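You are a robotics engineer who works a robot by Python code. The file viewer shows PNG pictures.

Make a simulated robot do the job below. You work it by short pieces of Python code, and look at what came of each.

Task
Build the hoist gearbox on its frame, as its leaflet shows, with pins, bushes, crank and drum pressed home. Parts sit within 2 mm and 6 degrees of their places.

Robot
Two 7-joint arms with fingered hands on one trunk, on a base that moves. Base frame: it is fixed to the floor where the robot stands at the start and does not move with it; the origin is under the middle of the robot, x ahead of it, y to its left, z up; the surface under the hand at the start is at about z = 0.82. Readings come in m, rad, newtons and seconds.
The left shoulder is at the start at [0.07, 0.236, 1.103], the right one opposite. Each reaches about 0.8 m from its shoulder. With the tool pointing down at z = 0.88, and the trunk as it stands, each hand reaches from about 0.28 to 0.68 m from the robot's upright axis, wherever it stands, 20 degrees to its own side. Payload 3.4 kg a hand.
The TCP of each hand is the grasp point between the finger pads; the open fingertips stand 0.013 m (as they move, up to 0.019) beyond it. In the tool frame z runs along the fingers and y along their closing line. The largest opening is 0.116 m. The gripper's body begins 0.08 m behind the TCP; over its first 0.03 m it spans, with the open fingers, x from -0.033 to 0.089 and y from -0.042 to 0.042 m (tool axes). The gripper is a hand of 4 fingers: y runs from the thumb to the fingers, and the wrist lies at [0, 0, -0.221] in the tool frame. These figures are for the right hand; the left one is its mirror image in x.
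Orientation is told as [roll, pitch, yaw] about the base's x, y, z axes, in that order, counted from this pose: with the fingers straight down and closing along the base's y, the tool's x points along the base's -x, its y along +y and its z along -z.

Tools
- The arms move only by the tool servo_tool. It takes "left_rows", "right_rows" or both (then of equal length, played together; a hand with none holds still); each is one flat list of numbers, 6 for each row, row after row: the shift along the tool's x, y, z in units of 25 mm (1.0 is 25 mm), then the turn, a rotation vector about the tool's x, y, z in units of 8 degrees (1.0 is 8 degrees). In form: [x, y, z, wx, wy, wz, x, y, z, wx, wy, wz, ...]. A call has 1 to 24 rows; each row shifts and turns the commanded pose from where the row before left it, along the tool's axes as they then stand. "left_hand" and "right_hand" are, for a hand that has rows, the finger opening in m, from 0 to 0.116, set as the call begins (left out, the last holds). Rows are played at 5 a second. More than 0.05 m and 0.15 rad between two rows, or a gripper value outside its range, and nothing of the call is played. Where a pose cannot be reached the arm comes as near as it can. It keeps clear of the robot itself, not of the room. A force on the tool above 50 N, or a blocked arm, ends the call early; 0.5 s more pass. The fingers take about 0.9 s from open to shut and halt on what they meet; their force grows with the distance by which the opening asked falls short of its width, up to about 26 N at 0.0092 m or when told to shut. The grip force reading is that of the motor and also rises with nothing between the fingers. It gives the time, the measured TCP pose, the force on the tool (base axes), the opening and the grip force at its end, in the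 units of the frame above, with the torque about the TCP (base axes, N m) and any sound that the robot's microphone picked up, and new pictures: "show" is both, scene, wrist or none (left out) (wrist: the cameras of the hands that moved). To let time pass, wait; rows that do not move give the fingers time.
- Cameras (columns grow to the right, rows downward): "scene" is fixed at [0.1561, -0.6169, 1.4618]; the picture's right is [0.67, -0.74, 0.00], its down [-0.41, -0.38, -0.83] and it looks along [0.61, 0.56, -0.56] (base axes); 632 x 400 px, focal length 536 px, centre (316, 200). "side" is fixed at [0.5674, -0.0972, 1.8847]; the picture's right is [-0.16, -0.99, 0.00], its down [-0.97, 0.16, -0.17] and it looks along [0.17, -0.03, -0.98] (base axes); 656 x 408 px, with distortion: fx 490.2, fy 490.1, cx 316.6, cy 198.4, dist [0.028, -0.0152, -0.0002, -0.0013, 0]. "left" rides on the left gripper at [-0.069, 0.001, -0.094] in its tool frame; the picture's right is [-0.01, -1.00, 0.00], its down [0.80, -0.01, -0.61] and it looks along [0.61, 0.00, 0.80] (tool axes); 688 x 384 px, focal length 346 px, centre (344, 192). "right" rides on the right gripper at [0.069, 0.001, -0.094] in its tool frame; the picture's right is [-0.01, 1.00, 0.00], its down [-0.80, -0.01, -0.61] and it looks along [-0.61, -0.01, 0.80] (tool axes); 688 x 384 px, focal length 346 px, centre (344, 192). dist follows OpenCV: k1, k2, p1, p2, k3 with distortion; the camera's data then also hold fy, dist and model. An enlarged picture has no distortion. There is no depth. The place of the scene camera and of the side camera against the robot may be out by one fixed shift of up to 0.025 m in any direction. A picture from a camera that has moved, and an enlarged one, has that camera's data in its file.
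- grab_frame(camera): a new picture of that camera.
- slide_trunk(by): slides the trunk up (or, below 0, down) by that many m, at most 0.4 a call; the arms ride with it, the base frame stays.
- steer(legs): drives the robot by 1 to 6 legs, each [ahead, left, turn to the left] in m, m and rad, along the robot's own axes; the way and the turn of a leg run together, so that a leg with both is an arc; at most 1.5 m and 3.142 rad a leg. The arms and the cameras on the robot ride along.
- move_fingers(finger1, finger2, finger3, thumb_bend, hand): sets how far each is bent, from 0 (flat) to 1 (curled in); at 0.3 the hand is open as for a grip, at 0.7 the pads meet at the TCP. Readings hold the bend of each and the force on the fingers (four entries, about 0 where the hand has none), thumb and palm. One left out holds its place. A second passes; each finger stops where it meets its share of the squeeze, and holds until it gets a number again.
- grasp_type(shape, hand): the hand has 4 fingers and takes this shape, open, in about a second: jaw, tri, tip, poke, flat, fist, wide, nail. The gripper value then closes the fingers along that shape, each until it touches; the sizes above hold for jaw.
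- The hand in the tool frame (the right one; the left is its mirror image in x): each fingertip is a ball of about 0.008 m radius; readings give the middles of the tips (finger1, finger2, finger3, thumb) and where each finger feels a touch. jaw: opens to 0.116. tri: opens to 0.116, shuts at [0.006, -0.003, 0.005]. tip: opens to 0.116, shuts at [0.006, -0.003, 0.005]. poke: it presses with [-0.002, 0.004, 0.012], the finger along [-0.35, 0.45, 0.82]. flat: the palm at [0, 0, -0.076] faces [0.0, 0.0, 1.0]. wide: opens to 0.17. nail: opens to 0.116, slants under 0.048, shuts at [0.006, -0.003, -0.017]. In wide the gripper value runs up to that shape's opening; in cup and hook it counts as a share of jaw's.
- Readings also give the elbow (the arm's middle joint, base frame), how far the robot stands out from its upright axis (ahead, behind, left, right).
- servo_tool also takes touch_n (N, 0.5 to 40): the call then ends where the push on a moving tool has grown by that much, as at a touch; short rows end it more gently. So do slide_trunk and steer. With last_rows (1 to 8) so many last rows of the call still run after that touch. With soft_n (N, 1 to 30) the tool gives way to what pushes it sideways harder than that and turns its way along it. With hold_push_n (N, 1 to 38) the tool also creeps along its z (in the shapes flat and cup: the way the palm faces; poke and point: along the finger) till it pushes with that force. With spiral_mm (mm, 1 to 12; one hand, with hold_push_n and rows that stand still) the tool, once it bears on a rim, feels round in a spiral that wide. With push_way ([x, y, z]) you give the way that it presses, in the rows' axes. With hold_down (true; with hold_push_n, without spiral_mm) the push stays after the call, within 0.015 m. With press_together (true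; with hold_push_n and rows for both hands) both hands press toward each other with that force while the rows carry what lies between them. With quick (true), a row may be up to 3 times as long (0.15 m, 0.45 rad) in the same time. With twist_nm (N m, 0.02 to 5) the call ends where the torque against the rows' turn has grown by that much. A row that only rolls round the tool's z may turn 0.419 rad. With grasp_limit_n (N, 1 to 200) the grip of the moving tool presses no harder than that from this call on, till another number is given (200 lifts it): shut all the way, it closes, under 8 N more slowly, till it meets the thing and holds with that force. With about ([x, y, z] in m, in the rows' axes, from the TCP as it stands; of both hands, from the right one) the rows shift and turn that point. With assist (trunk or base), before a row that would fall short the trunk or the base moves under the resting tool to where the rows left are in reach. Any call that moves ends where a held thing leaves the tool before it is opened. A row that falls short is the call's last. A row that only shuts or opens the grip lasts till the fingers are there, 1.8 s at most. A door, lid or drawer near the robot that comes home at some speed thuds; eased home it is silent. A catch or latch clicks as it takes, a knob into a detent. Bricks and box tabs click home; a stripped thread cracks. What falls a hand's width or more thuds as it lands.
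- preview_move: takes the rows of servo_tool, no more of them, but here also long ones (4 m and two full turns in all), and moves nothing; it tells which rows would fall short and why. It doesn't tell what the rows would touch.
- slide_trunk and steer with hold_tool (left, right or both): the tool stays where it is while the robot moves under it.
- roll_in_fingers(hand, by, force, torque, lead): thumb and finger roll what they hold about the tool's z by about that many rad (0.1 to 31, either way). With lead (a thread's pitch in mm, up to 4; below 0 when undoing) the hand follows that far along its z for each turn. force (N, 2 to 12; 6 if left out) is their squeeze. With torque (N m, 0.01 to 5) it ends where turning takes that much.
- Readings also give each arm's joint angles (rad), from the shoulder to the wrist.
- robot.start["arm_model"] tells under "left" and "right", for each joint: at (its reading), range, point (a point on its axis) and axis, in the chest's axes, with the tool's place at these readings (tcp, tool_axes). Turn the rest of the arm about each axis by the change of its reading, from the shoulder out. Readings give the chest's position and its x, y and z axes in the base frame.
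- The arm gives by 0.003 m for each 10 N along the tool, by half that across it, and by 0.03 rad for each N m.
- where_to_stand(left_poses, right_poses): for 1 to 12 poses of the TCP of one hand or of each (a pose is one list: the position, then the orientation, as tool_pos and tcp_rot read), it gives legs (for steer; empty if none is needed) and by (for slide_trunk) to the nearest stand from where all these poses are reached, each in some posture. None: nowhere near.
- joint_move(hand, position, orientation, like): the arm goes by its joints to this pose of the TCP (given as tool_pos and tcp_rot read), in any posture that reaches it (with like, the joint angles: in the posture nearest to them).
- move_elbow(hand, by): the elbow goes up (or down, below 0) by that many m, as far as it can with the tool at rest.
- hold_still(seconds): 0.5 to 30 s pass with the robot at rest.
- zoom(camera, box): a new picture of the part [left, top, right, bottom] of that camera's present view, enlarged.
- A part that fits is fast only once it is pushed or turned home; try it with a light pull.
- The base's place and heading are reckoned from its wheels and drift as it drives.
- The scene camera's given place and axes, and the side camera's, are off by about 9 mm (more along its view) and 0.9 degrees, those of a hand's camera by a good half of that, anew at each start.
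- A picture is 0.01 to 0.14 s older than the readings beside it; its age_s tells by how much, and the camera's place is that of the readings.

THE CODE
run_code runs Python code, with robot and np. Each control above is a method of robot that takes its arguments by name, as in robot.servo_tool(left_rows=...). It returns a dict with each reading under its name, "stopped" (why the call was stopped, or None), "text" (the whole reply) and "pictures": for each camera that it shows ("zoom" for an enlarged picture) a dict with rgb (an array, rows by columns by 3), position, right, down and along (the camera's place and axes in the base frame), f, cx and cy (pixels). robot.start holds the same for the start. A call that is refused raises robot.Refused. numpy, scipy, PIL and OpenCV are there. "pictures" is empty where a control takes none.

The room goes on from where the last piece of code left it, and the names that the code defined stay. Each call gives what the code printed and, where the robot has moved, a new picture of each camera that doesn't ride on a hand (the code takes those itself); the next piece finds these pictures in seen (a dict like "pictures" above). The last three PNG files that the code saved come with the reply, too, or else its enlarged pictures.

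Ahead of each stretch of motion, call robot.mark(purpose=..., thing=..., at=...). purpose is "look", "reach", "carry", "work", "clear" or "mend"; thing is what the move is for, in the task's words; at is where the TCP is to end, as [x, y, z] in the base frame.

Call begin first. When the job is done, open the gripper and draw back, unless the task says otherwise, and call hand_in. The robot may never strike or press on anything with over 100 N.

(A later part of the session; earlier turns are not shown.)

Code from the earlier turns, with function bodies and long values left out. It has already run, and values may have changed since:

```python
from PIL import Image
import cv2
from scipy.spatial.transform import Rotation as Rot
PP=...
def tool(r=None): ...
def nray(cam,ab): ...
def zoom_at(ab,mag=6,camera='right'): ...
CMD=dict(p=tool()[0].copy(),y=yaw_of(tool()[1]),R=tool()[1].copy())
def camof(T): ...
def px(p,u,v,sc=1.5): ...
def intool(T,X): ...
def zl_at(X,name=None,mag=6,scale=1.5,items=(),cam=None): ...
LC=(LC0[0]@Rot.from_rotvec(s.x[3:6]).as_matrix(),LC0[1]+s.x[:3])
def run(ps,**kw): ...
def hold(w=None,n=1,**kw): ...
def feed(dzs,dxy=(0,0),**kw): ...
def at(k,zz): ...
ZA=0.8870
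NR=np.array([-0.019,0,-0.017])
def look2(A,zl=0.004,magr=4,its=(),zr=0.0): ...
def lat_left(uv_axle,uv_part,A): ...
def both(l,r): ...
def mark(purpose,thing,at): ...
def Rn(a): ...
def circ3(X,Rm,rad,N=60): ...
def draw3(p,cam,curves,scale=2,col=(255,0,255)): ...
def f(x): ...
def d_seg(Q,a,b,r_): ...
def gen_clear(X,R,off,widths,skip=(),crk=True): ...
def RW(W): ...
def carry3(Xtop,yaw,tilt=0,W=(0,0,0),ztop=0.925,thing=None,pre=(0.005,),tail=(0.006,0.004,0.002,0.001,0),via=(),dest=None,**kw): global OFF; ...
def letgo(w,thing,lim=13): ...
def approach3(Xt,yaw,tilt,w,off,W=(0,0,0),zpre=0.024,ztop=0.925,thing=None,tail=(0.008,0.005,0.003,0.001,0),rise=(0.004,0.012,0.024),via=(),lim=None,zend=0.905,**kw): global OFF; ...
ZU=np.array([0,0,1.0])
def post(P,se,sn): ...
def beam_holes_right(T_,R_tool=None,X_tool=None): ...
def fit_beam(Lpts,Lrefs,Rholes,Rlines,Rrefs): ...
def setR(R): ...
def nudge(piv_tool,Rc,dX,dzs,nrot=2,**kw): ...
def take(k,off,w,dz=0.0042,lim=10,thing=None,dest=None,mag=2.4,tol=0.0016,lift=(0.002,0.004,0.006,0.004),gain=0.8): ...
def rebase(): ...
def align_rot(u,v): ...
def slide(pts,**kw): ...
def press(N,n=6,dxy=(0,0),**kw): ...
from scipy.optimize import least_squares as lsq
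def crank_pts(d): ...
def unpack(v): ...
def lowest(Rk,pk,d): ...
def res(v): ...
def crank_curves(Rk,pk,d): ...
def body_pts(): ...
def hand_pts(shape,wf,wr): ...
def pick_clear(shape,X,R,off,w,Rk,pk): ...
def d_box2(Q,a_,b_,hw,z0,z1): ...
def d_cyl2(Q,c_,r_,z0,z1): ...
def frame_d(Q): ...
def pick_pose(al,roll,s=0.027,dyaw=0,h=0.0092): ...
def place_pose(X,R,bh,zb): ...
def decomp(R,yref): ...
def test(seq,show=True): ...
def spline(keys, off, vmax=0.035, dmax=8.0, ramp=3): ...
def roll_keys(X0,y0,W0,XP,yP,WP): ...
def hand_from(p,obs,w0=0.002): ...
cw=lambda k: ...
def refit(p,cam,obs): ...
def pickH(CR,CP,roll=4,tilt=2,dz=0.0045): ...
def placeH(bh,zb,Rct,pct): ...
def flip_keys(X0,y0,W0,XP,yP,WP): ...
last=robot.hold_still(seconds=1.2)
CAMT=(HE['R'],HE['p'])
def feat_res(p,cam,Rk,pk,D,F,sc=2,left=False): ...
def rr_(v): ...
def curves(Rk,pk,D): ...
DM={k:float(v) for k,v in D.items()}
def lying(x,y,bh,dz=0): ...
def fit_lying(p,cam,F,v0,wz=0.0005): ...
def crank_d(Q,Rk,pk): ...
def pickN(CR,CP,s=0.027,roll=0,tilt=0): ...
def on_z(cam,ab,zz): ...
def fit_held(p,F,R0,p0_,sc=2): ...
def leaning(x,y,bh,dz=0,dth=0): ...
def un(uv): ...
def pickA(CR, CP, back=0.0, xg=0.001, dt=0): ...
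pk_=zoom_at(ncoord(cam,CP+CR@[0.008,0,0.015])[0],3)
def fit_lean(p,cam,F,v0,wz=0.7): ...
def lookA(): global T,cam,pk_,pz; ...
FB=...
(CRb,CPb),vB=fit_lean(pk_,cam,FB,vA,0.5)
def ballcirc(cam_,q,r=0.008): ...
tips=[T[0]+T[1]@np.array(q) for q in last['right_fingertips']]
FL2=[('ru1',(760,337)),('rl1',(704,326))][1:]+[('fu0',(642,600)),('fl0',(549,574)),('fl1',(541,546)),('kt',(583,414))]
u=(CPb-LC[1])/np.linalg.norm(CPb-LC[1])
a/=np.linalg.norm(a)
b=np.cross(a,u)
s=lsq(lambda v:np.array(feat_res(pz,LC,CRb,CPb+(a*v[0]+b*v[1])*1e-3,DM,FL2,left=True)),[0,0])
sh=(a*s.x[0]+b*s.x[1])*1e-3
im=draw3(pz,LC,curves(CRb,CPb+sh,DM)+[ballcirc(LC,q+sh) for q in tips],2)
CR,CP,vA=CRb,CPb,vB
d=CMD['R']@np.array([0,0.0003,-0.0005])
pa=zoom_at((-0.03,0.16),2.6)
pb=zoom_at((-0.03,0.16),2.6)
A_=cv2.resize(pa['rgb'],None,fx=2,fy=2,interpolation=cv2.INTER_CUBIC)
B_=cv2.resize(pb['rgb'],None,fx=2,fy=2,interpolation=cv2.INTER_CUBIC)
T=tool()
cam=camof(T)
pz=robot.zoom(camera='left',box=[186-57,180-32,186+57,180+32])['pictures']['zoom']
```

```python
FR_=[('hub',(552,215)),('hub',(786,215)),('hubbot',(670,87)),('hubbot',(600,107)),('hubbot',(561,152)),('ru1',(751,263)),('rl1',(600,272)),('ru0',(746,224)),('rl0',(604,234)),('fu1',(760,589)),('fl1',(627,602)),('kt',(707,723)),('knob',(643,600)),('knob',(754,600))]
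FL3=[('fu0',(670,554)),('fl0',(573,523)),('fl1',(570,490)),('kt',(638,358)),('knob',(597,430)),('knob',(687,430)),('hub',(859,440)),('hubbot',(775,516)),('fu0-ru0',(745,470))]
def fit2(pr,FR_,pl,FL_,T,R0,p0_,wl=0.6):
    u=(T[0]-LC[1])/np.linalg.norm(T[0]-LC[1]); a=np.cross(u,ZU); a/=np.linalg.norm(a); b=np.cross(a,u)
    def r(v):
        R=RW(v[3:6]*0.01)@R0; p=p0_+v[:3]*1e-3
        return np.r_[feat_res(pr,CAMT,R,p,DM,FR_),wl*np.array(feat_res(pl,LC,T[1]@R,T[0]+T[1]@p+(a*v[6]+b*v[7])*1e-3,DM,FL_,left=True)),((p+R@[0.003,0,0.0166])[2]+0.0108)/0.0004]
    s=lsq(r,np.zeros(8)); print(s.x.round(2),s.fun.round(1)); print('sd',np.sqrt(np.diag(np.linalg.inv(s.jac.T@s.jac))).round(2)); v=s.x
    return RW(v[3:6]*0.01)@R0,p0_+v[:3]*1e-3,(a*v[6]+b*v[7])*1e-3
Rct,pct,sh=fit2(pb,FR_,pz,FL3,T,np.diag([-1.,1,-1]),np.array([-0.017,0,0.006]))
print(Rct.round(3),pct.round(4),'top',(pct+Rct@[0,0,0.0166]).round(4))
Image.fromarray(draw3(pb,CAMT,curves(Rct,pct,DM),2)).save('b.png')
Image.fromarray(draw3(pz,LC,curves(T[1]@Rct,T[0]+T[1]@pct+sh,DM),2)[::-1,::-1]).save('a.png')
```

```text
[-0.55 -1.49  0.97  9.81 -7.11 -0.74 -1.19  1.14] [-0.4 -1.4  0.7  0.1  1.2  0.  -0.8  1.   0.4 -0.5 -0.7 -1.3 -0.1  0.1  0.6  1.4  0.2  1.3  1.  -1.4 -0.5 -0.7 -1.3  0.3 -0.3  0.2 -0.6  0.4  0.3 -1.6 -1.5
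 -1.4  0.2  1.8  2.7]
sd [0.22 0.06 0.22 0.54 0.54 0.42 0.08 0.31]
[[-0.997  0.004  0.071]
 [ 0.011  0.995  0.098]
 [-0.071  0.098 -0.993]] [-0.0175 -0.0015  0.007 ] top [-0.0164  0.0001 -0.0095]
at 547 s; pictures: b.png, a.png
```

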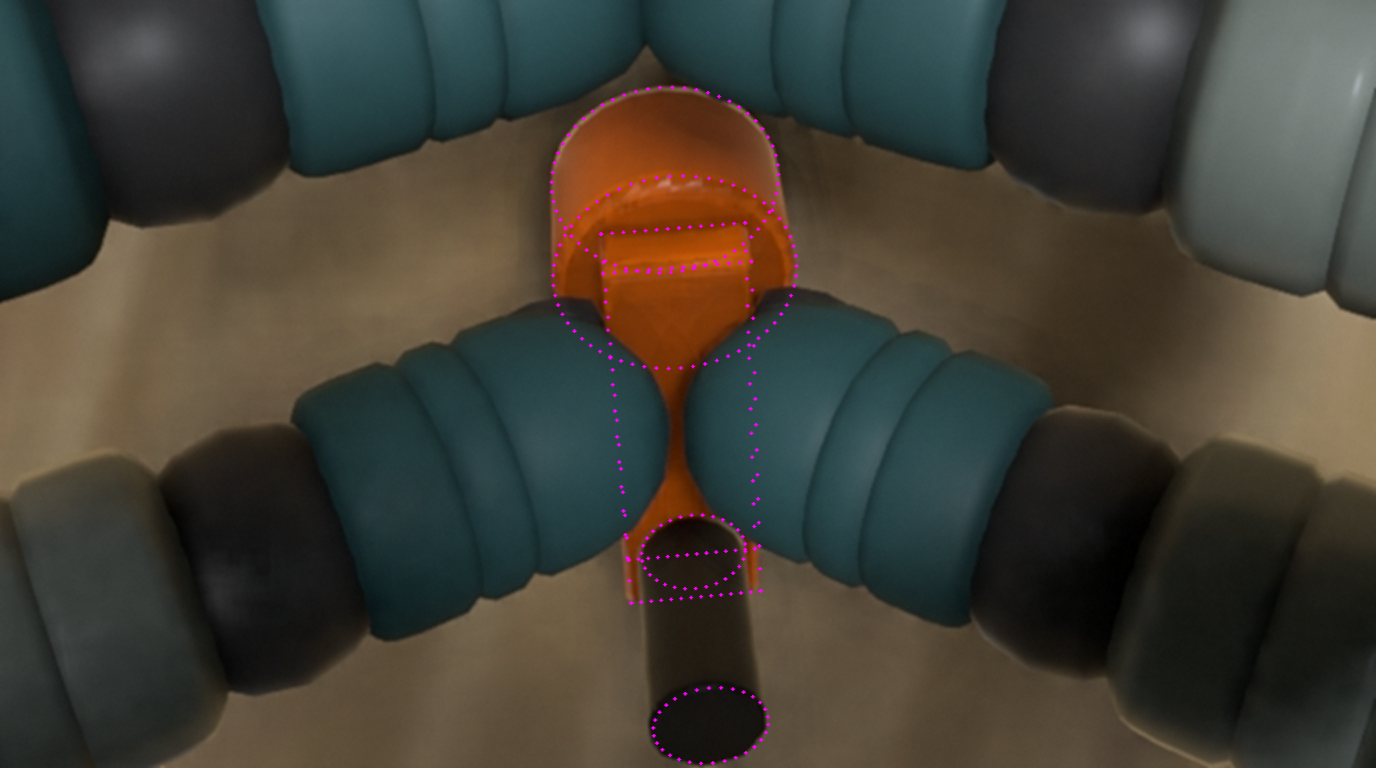

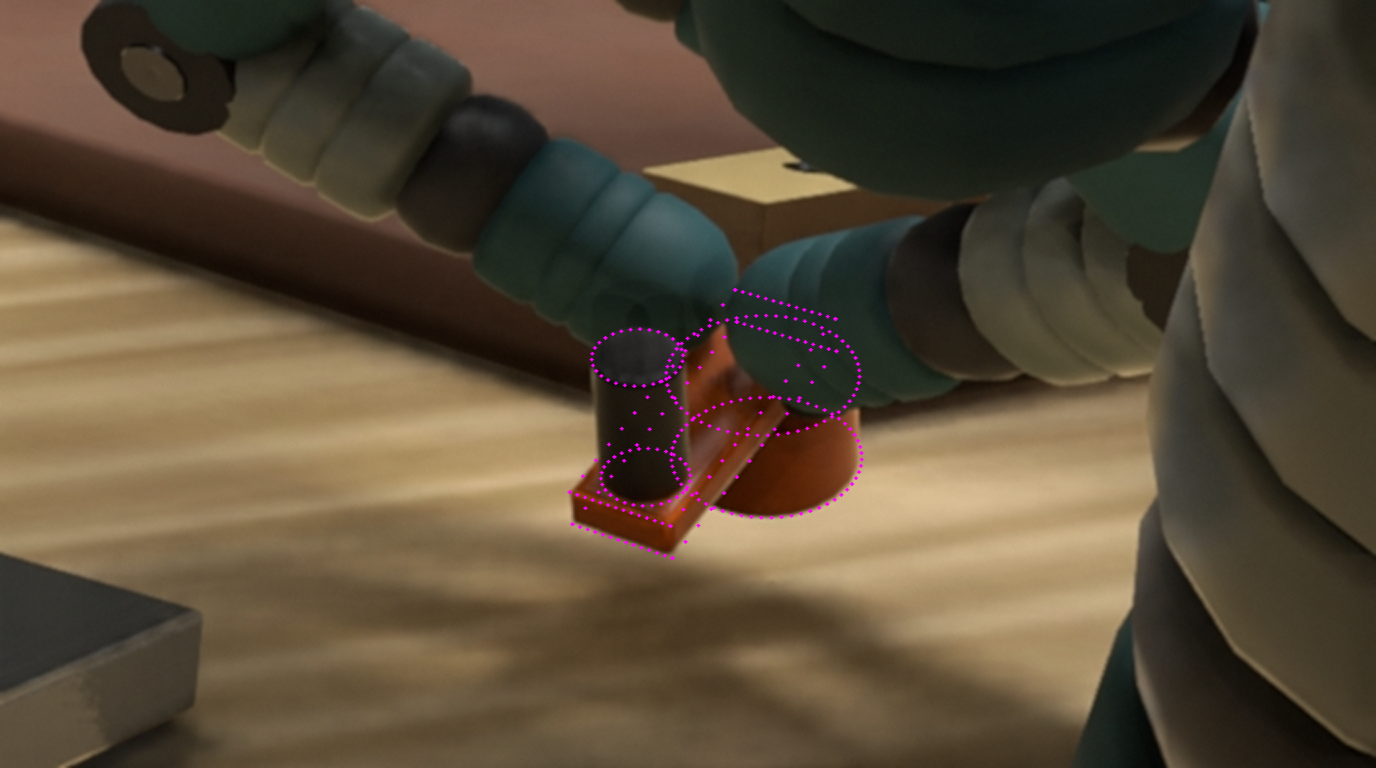

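```python
BH=np.degrees(np.arctan2(*(PP['A2']-PP['A1'])[[1,0]])); print(BH)
OFFC=np.array([-0.002,0.0,-0.003])
p_,RP=placeH(BH,ZA+0.005,Rct,pct); yP,WP=decomp(RP,-87); XP=p_+RP@NR-OFFC; print(yP,WP,XP)
y0,W0=decomp(CMD['R'],90); X0=CMD['p']+CMD['R']@NR
keys=[(X0,y0,W0),(np.array([0.655,-0.015,0.895]),y0-28,W0*0.72),(np.array([0.668,0.06,0.928]),5,W0*0.35+WP*0.3),(np.array([0.692,0.14,0.94]),-55,W0*0.05+WP*0.8),(XP+[-0.001,-0.001,0.016],yP+2,WP),(XP,yP,WP)]
seq=spline(keys,NR,dmax=8.4); print(len(seq))
Q0,rr=hand_pts('nail',0.0,0.0); Qc=np.vstack(curves(Rct,pct,DM))
for q,R,y,_ in seq:
    ds=frame_d(q+OFFC+Q0@R.T); k=min(ds,key=lambda k:(ds[k]-rr).min()); dc=frame_d(q+OFFC+Qc@R.T); k2=min(dc,key=lambda k:dc[k].min())
    print(q.round(3),round(y),k,round(float((ds[k]-rr).min()*1e3),1),'crank',k2,round(float(dc[k2].min()*1e3),1),'cam',(q+R@[0.089,0,-0.09]).round(2))
test([(q,R) for q,R,_,_ in seq][1::2]+[seq[-1][:2]],show=False)
p_s,_=placeH(BH,0.881,Rct,pct); ds=frame_d(p_s+Q0@RP.T); print('seated',{k:round(float((v-rr).min()*1e3),1) for k,v in ds.items()})
```

```text
-87.14396805147719
-87.5659308839283 [ 0.07552498 -0.09475323  0.        ] [0.72098581 0.16588822 0.91883235]
25
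[ 0.652 -0.067  0.857] 87 table 23.3 crank table 9.8 cam [ 0.65 -0.1   0.98]
[ 0.65  -0.062  0.864] 82 table 31.2 crank table 17.7 cam [ 0.64 -0.09  0.99]
[ 0.648 -0.053  0.874] 74 table 42.3 crank table 28.7 cam [ 0.62 -0.09  0.99]
[ 0.647 -0.043  0.882] 66 table 51.7 crank table 38.0 cam [ 0.61 -0.08  1.  ]
[ 0.645 -0.033  0.888] 58 table 58.9 crank table 45.0 cam [ 0.6  -0.07  1.  ]
[ 0.645 -0.021  0.893] 50 beam 64.1 crank beam 50.2 cam [ 0.59 -0.05  1.  ]
[ 0.644 -0.009  0.897] 43 beam 61.5 crank beam 45.2 cam [ 0.58 -0.04  1.  ]
[0.645 0.004 0.901] 35 beam 59.4 crank beam 42.5 cam [ 0.57 -0.02  1.  ]
[0.645 0.018 0.905] 27 beam 58.6 crank beam 42.2 cam [0.56 0.   1.  ]
[0.646 0.032 0.907] 19 beam 58.7 crank beam 42.8 cam [0.56 0.02 1.  ]
[0.648 0.045 0.91 ] 11 beam 58.7 crank beam 42.6 cam [0.56 0.05 1.  ]
[0.65  0.059 0.911] 3 beam 57.4 crank beam 42.8 cam [0.56 0.07 1.  ]
[0.653 0.073 0.913] -5 bush 53.6 crank bush 43.3 cam [0.56 0.09 1.  ]
[0.656 0.088 0.915] -13 bush 49.4 crank bush 39.3 cam [0.57 0.12 1.  ]
[0.659 0.102 0.917] -21 bush 46.9 crank bush 36.9 cam [0.57 0.14 1.  ]
[0.664 0.117 0.919] -29 bush 45.9 crank bush 35.9 cam [0.58 0.16 1.  ]
[0.669 0.13  0.92 ] -37 bush 44.7 crank bush 35.6 cam [0.59 0.18 1.01]
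[0.674 0.143 0.922] -45 bush 42.2 crank bush 30.4 cam [0.61 0.2  1.01]
[0.681 0.154 0.923] -53 bush 40.2 crank bush 27.1 cam [0.62 0.22 1.01]
[0.689 0.163 0.923] -61 bush 38.3 crank bush 24.6 cam [0.64 0.24 1.01]
[0.699 0.171 0.923] -69 bush 36.8 crank bush 22.7 cam [0.66 0.25 1.01]
[0.71  0.179 0.922] -77 bush 36.1 crank bush 22.0 cam [0.68 0.26 1.02]
[0.718 0.184 0.92 ] -83 pin 34.3 crank bush 22.2 cam [0.7  0.27 1.02]
[0.721 0.186 0.912] -87 pin 25.4 crank bush 18.5 cam [0.71 0.27 1.01]
[0.722 0.186 0.903] -88 pin 16.9 crank beam 11.2 cam [0.71 0.27 1.  ]
every row is in reach
seated {'beam': 14.4, 'post': 25.9, 'base': 54.2, 'pin': 5.9, 'bush': 18.0, 'gears': 23.3, 'table': 70.2}
at 547 s; pictures: scene, side
```

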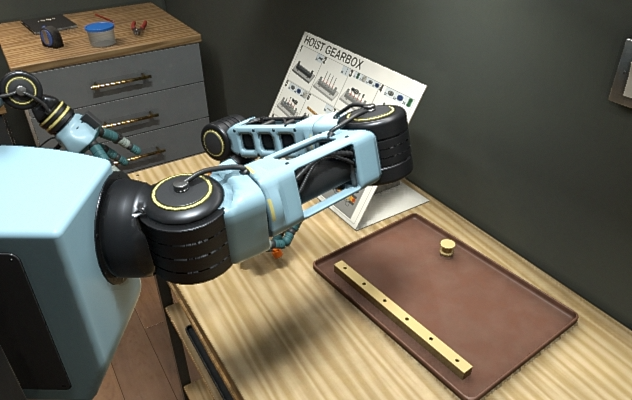

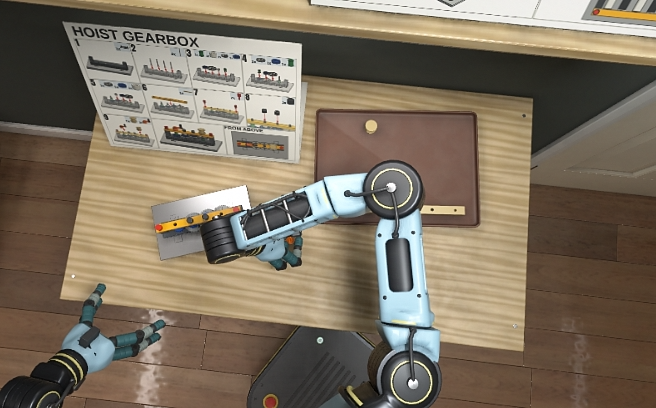

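```python
keys[-1]=(XP+[0,0,0.001],yP,WP)
for dm in (8.45,8.5,8.55):
    seq=spline(keys,NR,dmax=dm)
    if len(seq)<=24: break
print(len(seq),max(np.degrees(Rot.from_matrix(a[1].T@b[1]).magnitude()) for a,b in zip(seq,seq[1:])))
mark('carry','crank',p_s)
run(seq); CMD['y'],CMD['W']=decomp(CMD['R'],-87); print(last['stopped'],last['right_elbow'],[l for l in last['text'].split('\n') if 'heard' in l])
def lookC(model=True):
    global T,cam,pb,pz
    T=tool(); cam=camof(T)
    pb=zoom_at((-0.03,0.14),2.6)
    Image.fromarray(draw3(pb,CAMT,curves(Rct,pct,DM) if model else [],2)).save('b.png')
    pz=zl_at(at('A1',0.895),'a.png',6,2,[])
    print('hub bottom',(T[0]+T[1]@pct).round(4),'axis',(T[1]@Rct[:,2]).round(3))
lookC()
```

```text
25 8.182765938071675
clock: 554.2 ; tool_pos: [0.7187, 0.1857, 0.9014] ; tcp_rot: [0.097, 0.069, -1.528] ; force: [-0.1, -0.5, -0.2] ; moment: [0.01, -0.02, -0.01] ; width: 0.0 ; grasp_force: 4.7 ; finger forces: [0.1, 3.1, 3.2, 0.0, 0.0, 0.1] ; fingertips: [[0.0188, 0.0051, -0.0181], [-0.0188, 0.0079, -0.0176], [-0.0192, -0.0078, -0.0178], [0.0194, -0.0068, -0.0184]] ; touch: [-, [-0.0187, 0.005, -0.008], [-0.0178, -0.006, -0.0098], -] ; joint angles: [1.731, 0.55, -1.749, 1.4, 1.627, -1.424, 1.51] ; right joints allow a turn about the tool's z of: [1.396, -4.363]
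meas-cmd [-3.  -0.4 -2.9] [-2.  1. -3.]
None [0.658, -0.1337, 1.1391] []
hub bottom [0.7186 0.1687 0.8931] axis [0.001 0.002 1.   ]
at 554 s; pictures: scene, side, b.png, a.png
```

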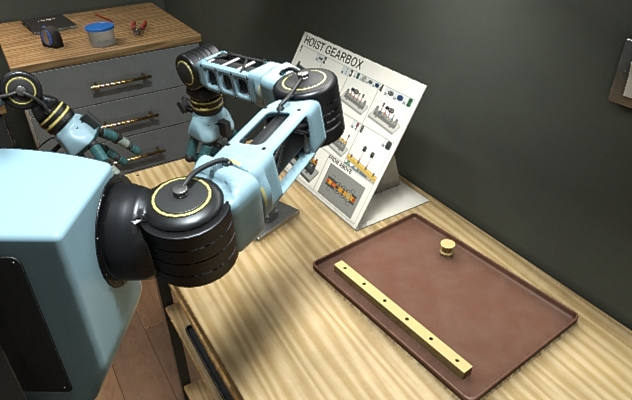

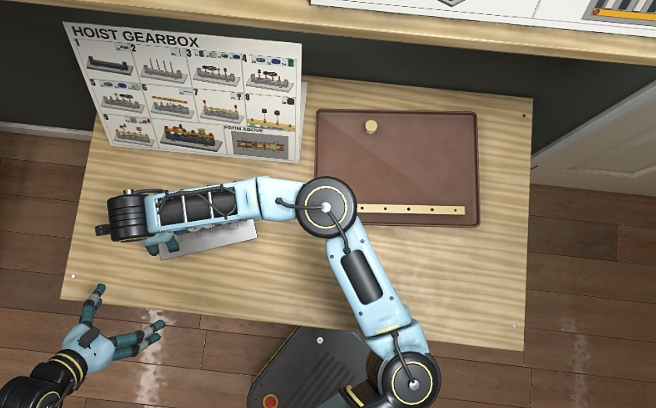

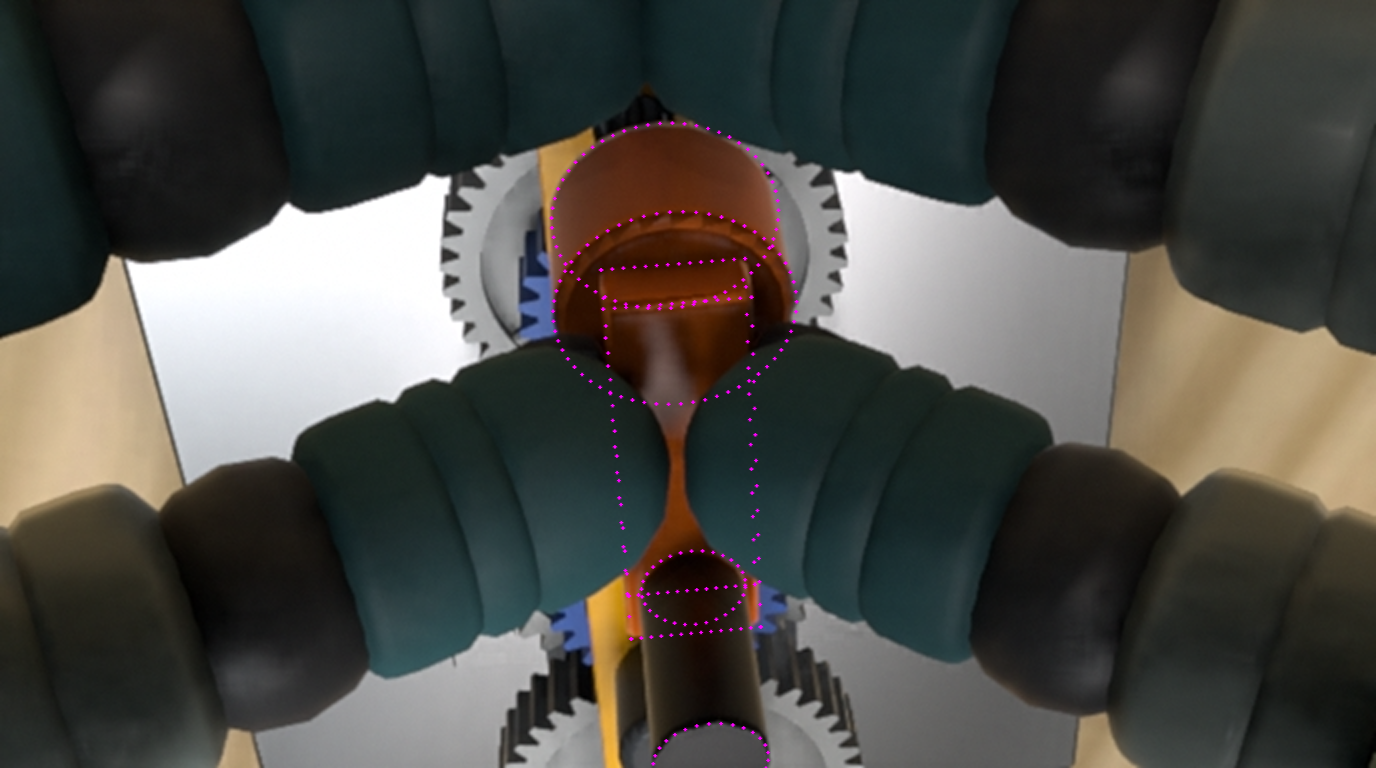

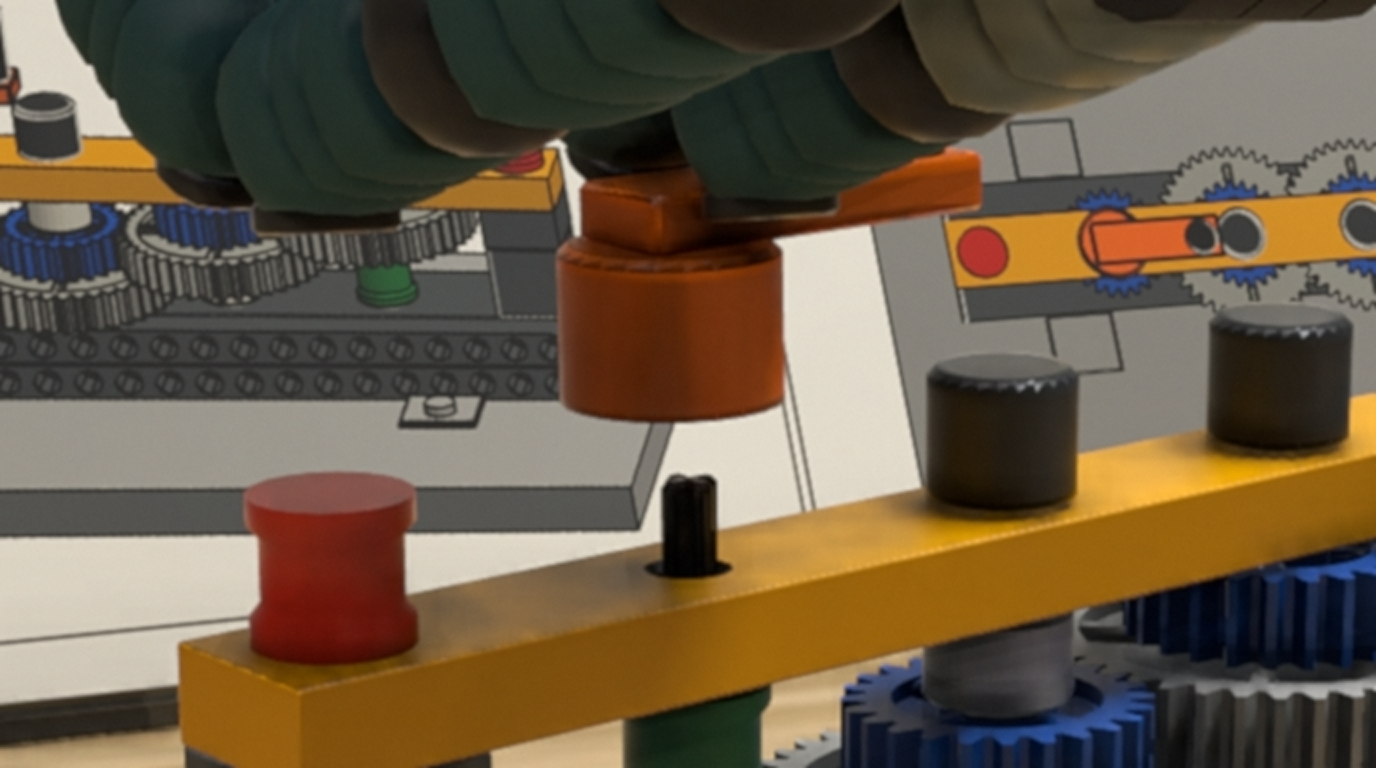

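```python
look2.l=pz
Lm=lat_left((690,481),(671.5,400),'A1'); print(Lm)
pr=zoom_at((-0.035,0.05),6)
im=cv2.resize(pr['rgb'],None,fx=2,fy=2,interpolation=cv2.INTER_CUBIC); im=np.clip(255*(im/255.)**0.6,0,255).astype(np.uint8)
Image.fromarray(im).save('c.png')
e=np.array([*(PP['A1']-PP['A2'])[:2],0]); e/=np.linalg.norm(e); n_=np.array([e[1],-e[0],0])
cv=[circ3(at('A1',ZA),np.eye(3),0.0022,40),circ3(at('A1',0.8808),np.eye(3),0.0032,40)]+[np.array([at('A1',0.8808)+s*0.008*n_+t*e for t in np.linspace(-0.06,0.03,60)]) for s in (1,-1)]+[circ3(at('A2',0.892),np.eye(3),0.0062,60),circ3(at('A2',0.849),np.eye(3),0.021,90)]
Image.fromarray(draw3(pr,cam,cv+[circ3(T[0]+T[1]@pct,np.eye(3),0.0086,90)],2)).save('b.png')
Image.fromarray(draw3(pb,cam,cv,2)).save('a.png')
```

```text
left: axle z 0.8874 side 0.06 ; part z 0.8938 side -1.25 ; gap 6.34
(array([-0.56743542, -0.8234179 ]), np.float64(1.306604853359344))
at 554 s; pictures: c.png, b.png, a.png
```

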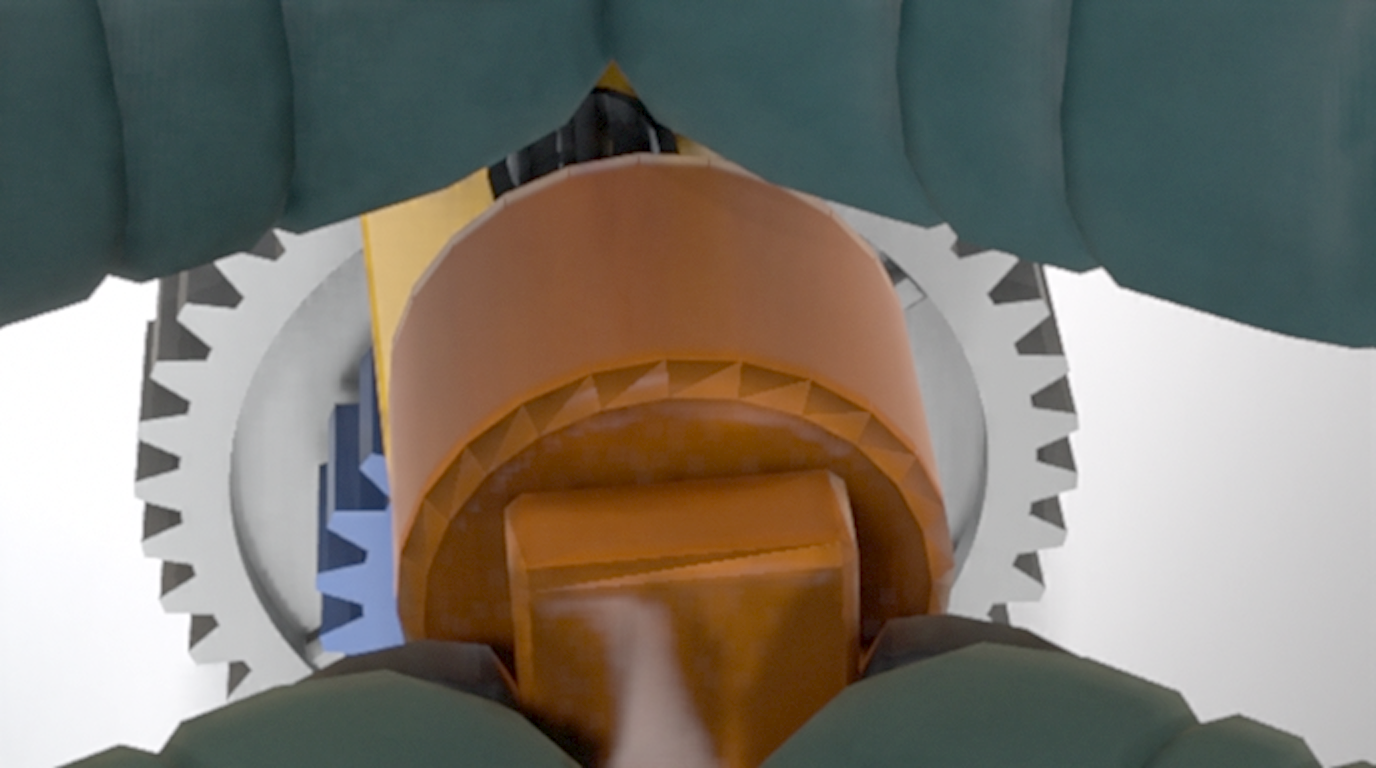

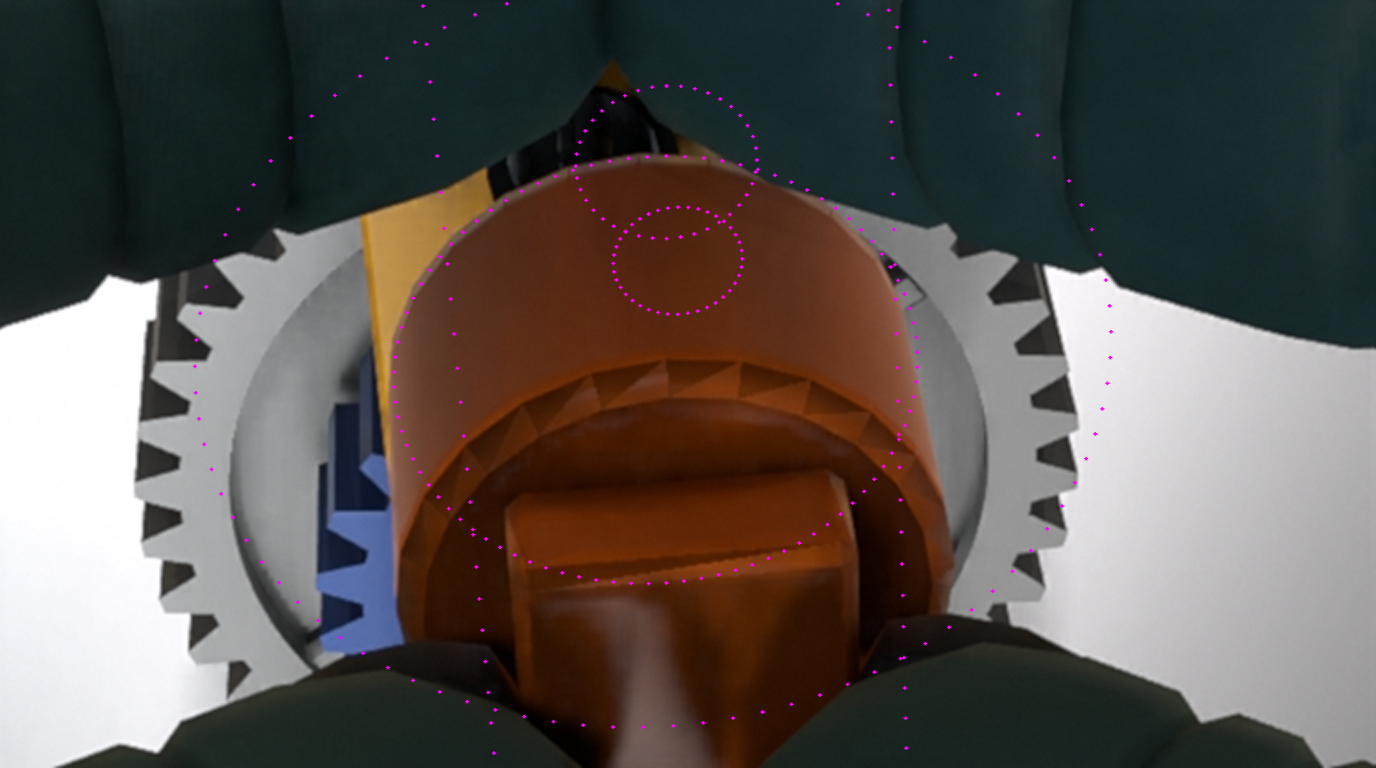

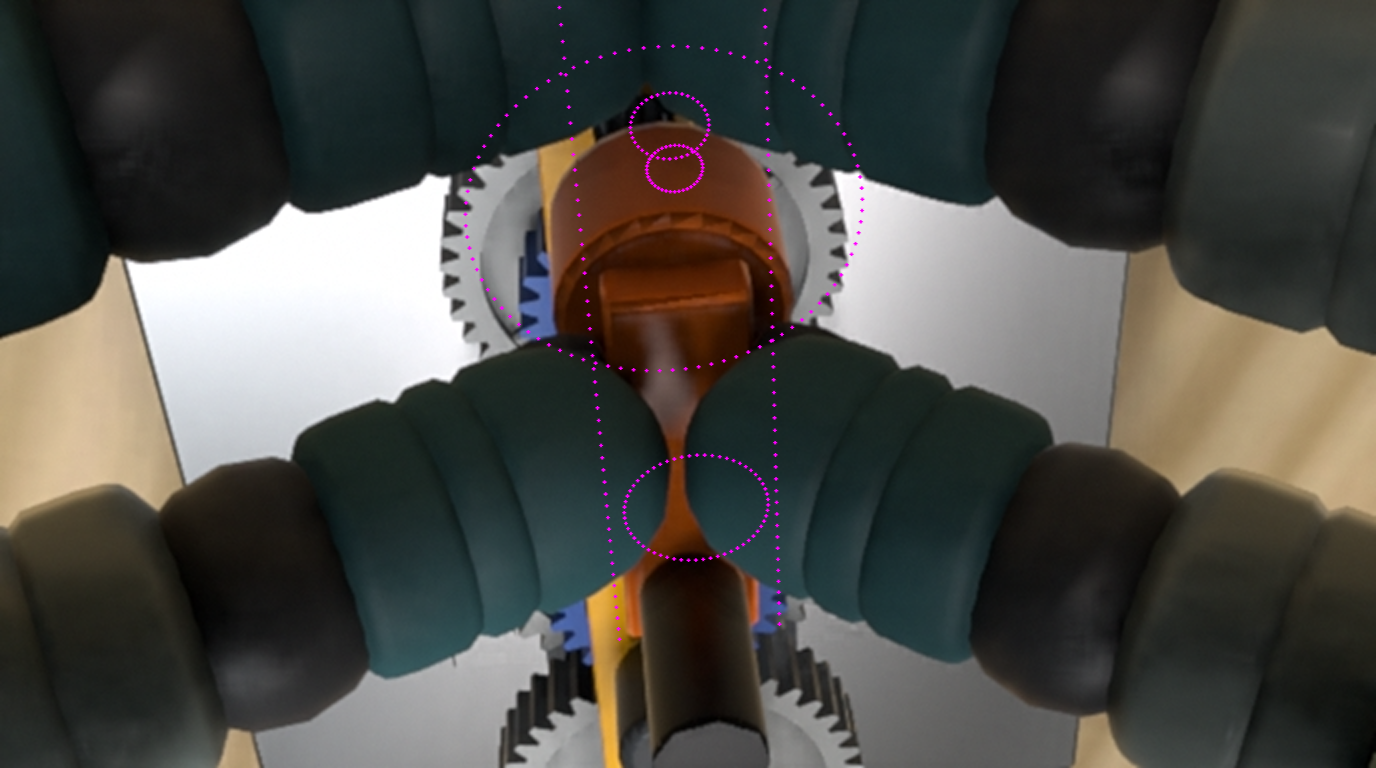

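```python
Xh=on_z(cam,px(pr,582,165,2),0.8808); hb=T[0]+T[1]@pct; print(Xh,hb,(Xh-hb)*1e3)
o,d=nray(cam,px(pr,582,165,2)); side=np.array([-d[1],d[0]])/np.linalg.norm(d[:2]); side*=np.sign(side[0])
Rm=(side,(Xh-hb)[:2]@side*1e3); dxy=both(Lm,Rm)
```

```text
[0.71673922 0.16910224 0.8808    ] [0.71861924 0.16866494 0.89312936] [ -1.88001369   0.43729861 -12.32936338]
want left 1.31 right -1.85
dxy [-1.83 -0.32]
at 554 s; pictures: none, as the robot has not moved
```

```python
feed([0.0015,0.0015,0.001,0.0005],dxy=dxy)
def lookD():
    global T,cam,pr,pz
    T=tool(); cam=camof(T)
    pz=zl_at(at('A1',0.892),'a.png',6,2,[]); look2.l=pz
    pr=zoom_at((-0.035,0.05),6)
    im=cv2.resize(pr['rgb'],None,fx=2,fy=2,interpolation=cv2.INTER_CUBIC); im=np.clip(255*(im/255.)**0.6,0,255).astype(np.uint8)
    Image.fromarray(im).save('c.png')
    print('hub bottom',(T[0]+T[1]@pct).round(4),'axis',(T[1]@Rct[:,2]).round(3))
lookD()
```

```text
clock: 555.3 ; tool_pos: [0.7191, 0.1858, 0.8976] ; tcp_rot: [0.097, 0.069, -1.528] ; force: [0.5, 0.3, 0.8] ; moment: [-0.03, -0.03, 0.02] ; width: 0.0 ; grasp_force: 5.2 ; finger forces: [0.0, 3.2, 3.2, 0.1, 0.0, 0.1] ; fingertips: [[0.0188, 0.0051, -0.0181], [-0.0188, 0.0079, -0.0176], [-0.0192, -0.0078, -0.0178], [0.0194, -0.0068, -0.0184]] ; touch: [-, [-0.018, 0.005, -0.0085], [-0.018, -0.0054, -0.0099], -] ; joint angles: [1.724, 0.55, -1.751, 1.405, 1.621, -1.417, 1.515] ; right joints allow a turn about the tool's z of: [1.396, -4.363]
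meas-cmd [-0.8  0.  -2.2] [-2.  1. -3.]
hub bottom [0.719  0.1688 0.8893] axis [0.001 0.002 1.   ]
at 555 s; pictures: scene, side, a.png, c.png
```

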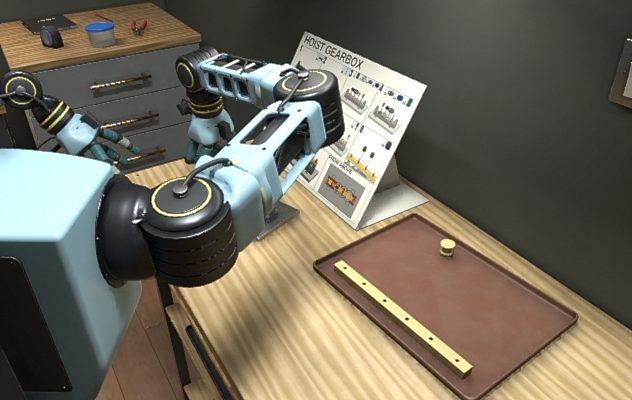

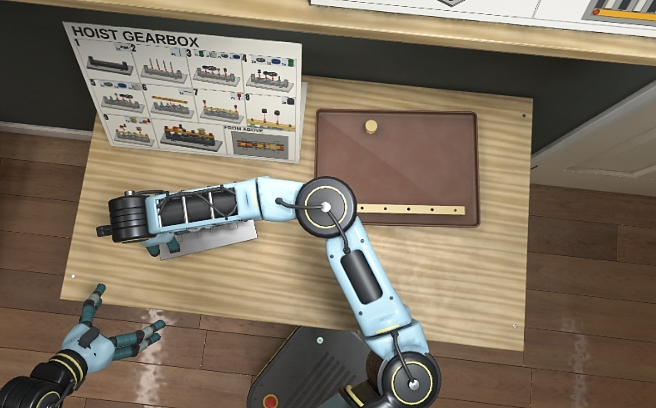

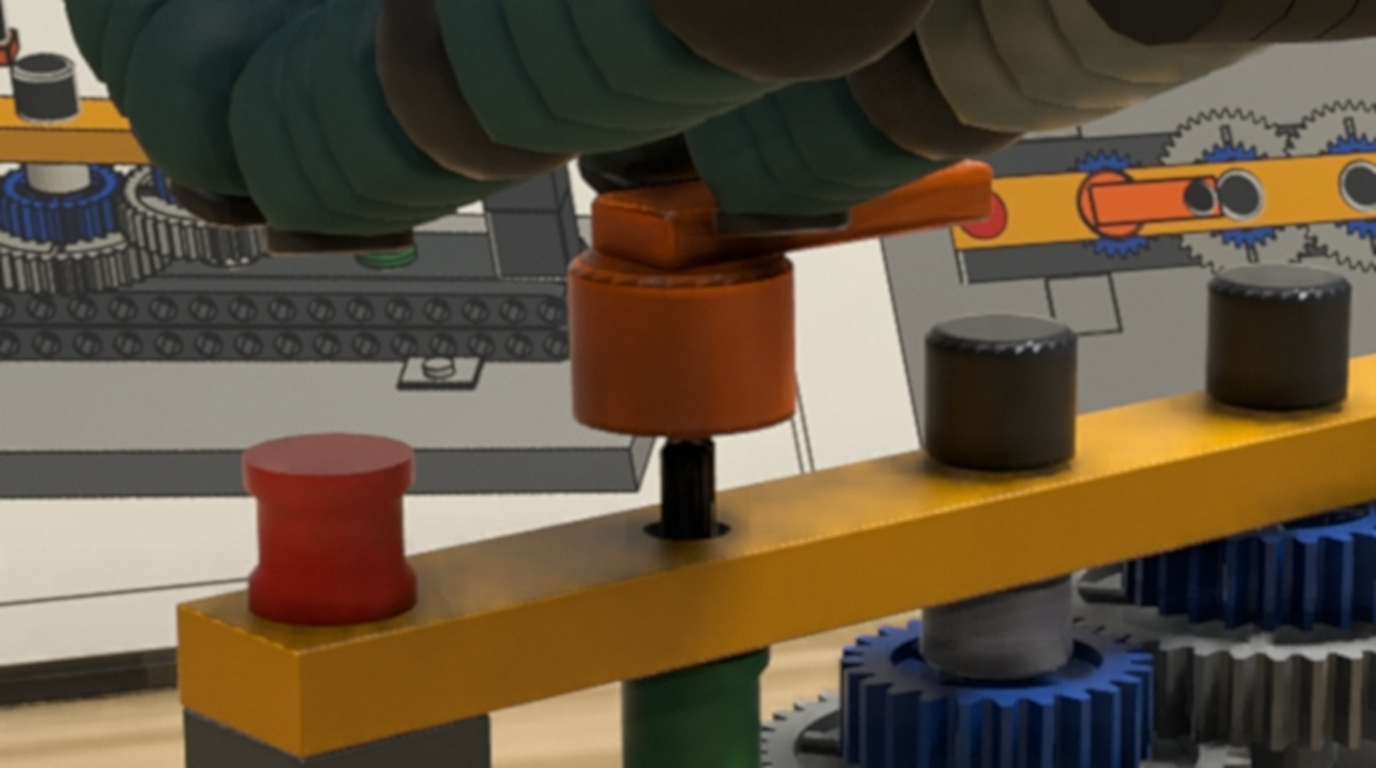

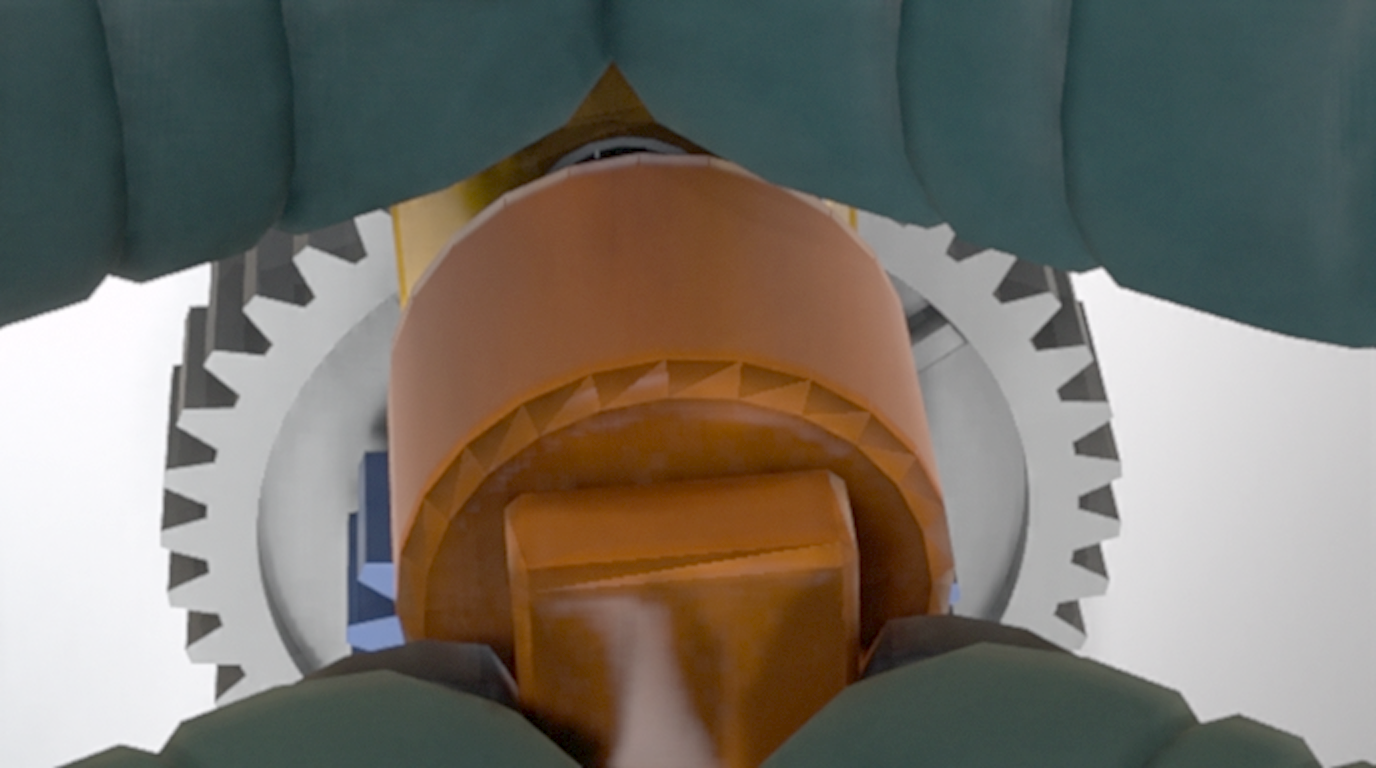

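```python
Lm=lat_left((688,442),(684,415),'A1')
Xa=(on_z(cam,px(pr,389,212,2),0.8808)+on_z(cam,px(pr,858,215,2),0.8808))/2; hb=T[0]+T[1]@pct
print(Xa,np.linalg.norm(on_z(cam,px(pr,389,212,2),0.8808)-on_z(cam,px(pr,858,215,2),0.8808)))
Rm=(n_[:2],(Xa-hb)[:2]@n_[:2]*1e3); dxy=both(Lm,Rm)
```

```text
left: axle z 0.8875 side -0.00 ; part z 0.8896 side -0.28 ; gap 2.12
[0.71845173 0.16959779 0.8808    ] 0.01616563616292526
want left 0.27 right -0.53
dxy [-0.53  0.03]
at 555 s; pictures: none, as the robot has not moved
```

```python
feed([0.0008,0.0008,0.001,0.001,0.001,0.001],dxy=dxy*0.85,touch_n=3); print(last['stopped'])
lookD()
```

```text
clock: 556.9 ; tool_pos: [0.7167, 0.1864, 0.8918] ; tcp_rot: [0.097, 0.069, -1.528] ; force: [-0.2, 0.3, -0.6] ; moment: [-0.01, -0.03, -0.01] ; width: 0.0 ; grasp_force: 4.9 ; finger forces: [0.0, 3.1, 3.2, 0.0, 0.0, 0.1] ; fingertips: [[0.0188, 0.0051, -0.0181], [-0.0188, 0.0079, -0.0176], [-0.0192, -0.0078, -0.0178], [0.0194, -0.0068, -0.0184]] ; touch: [-, [-0.0185, 0.0053, -0.0084], [-0.0179, -0.0056, -0.0102], -] ; joint angles: [1.714, 0.55, -1.752, 1.408, 1.614, -1.408, 1.518] ; right joints allow a turn about the tool's z of: [1.396, -4.363]
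meas-cmd [-2.7  0.6 -2.4] [-2.  1. -3.]
None
hub bottom [0.7166 0.1694 0.8835] axis [0.001 0.002 1.   ]
at 557 s; pictures: scene, side, a.png, c.png
```

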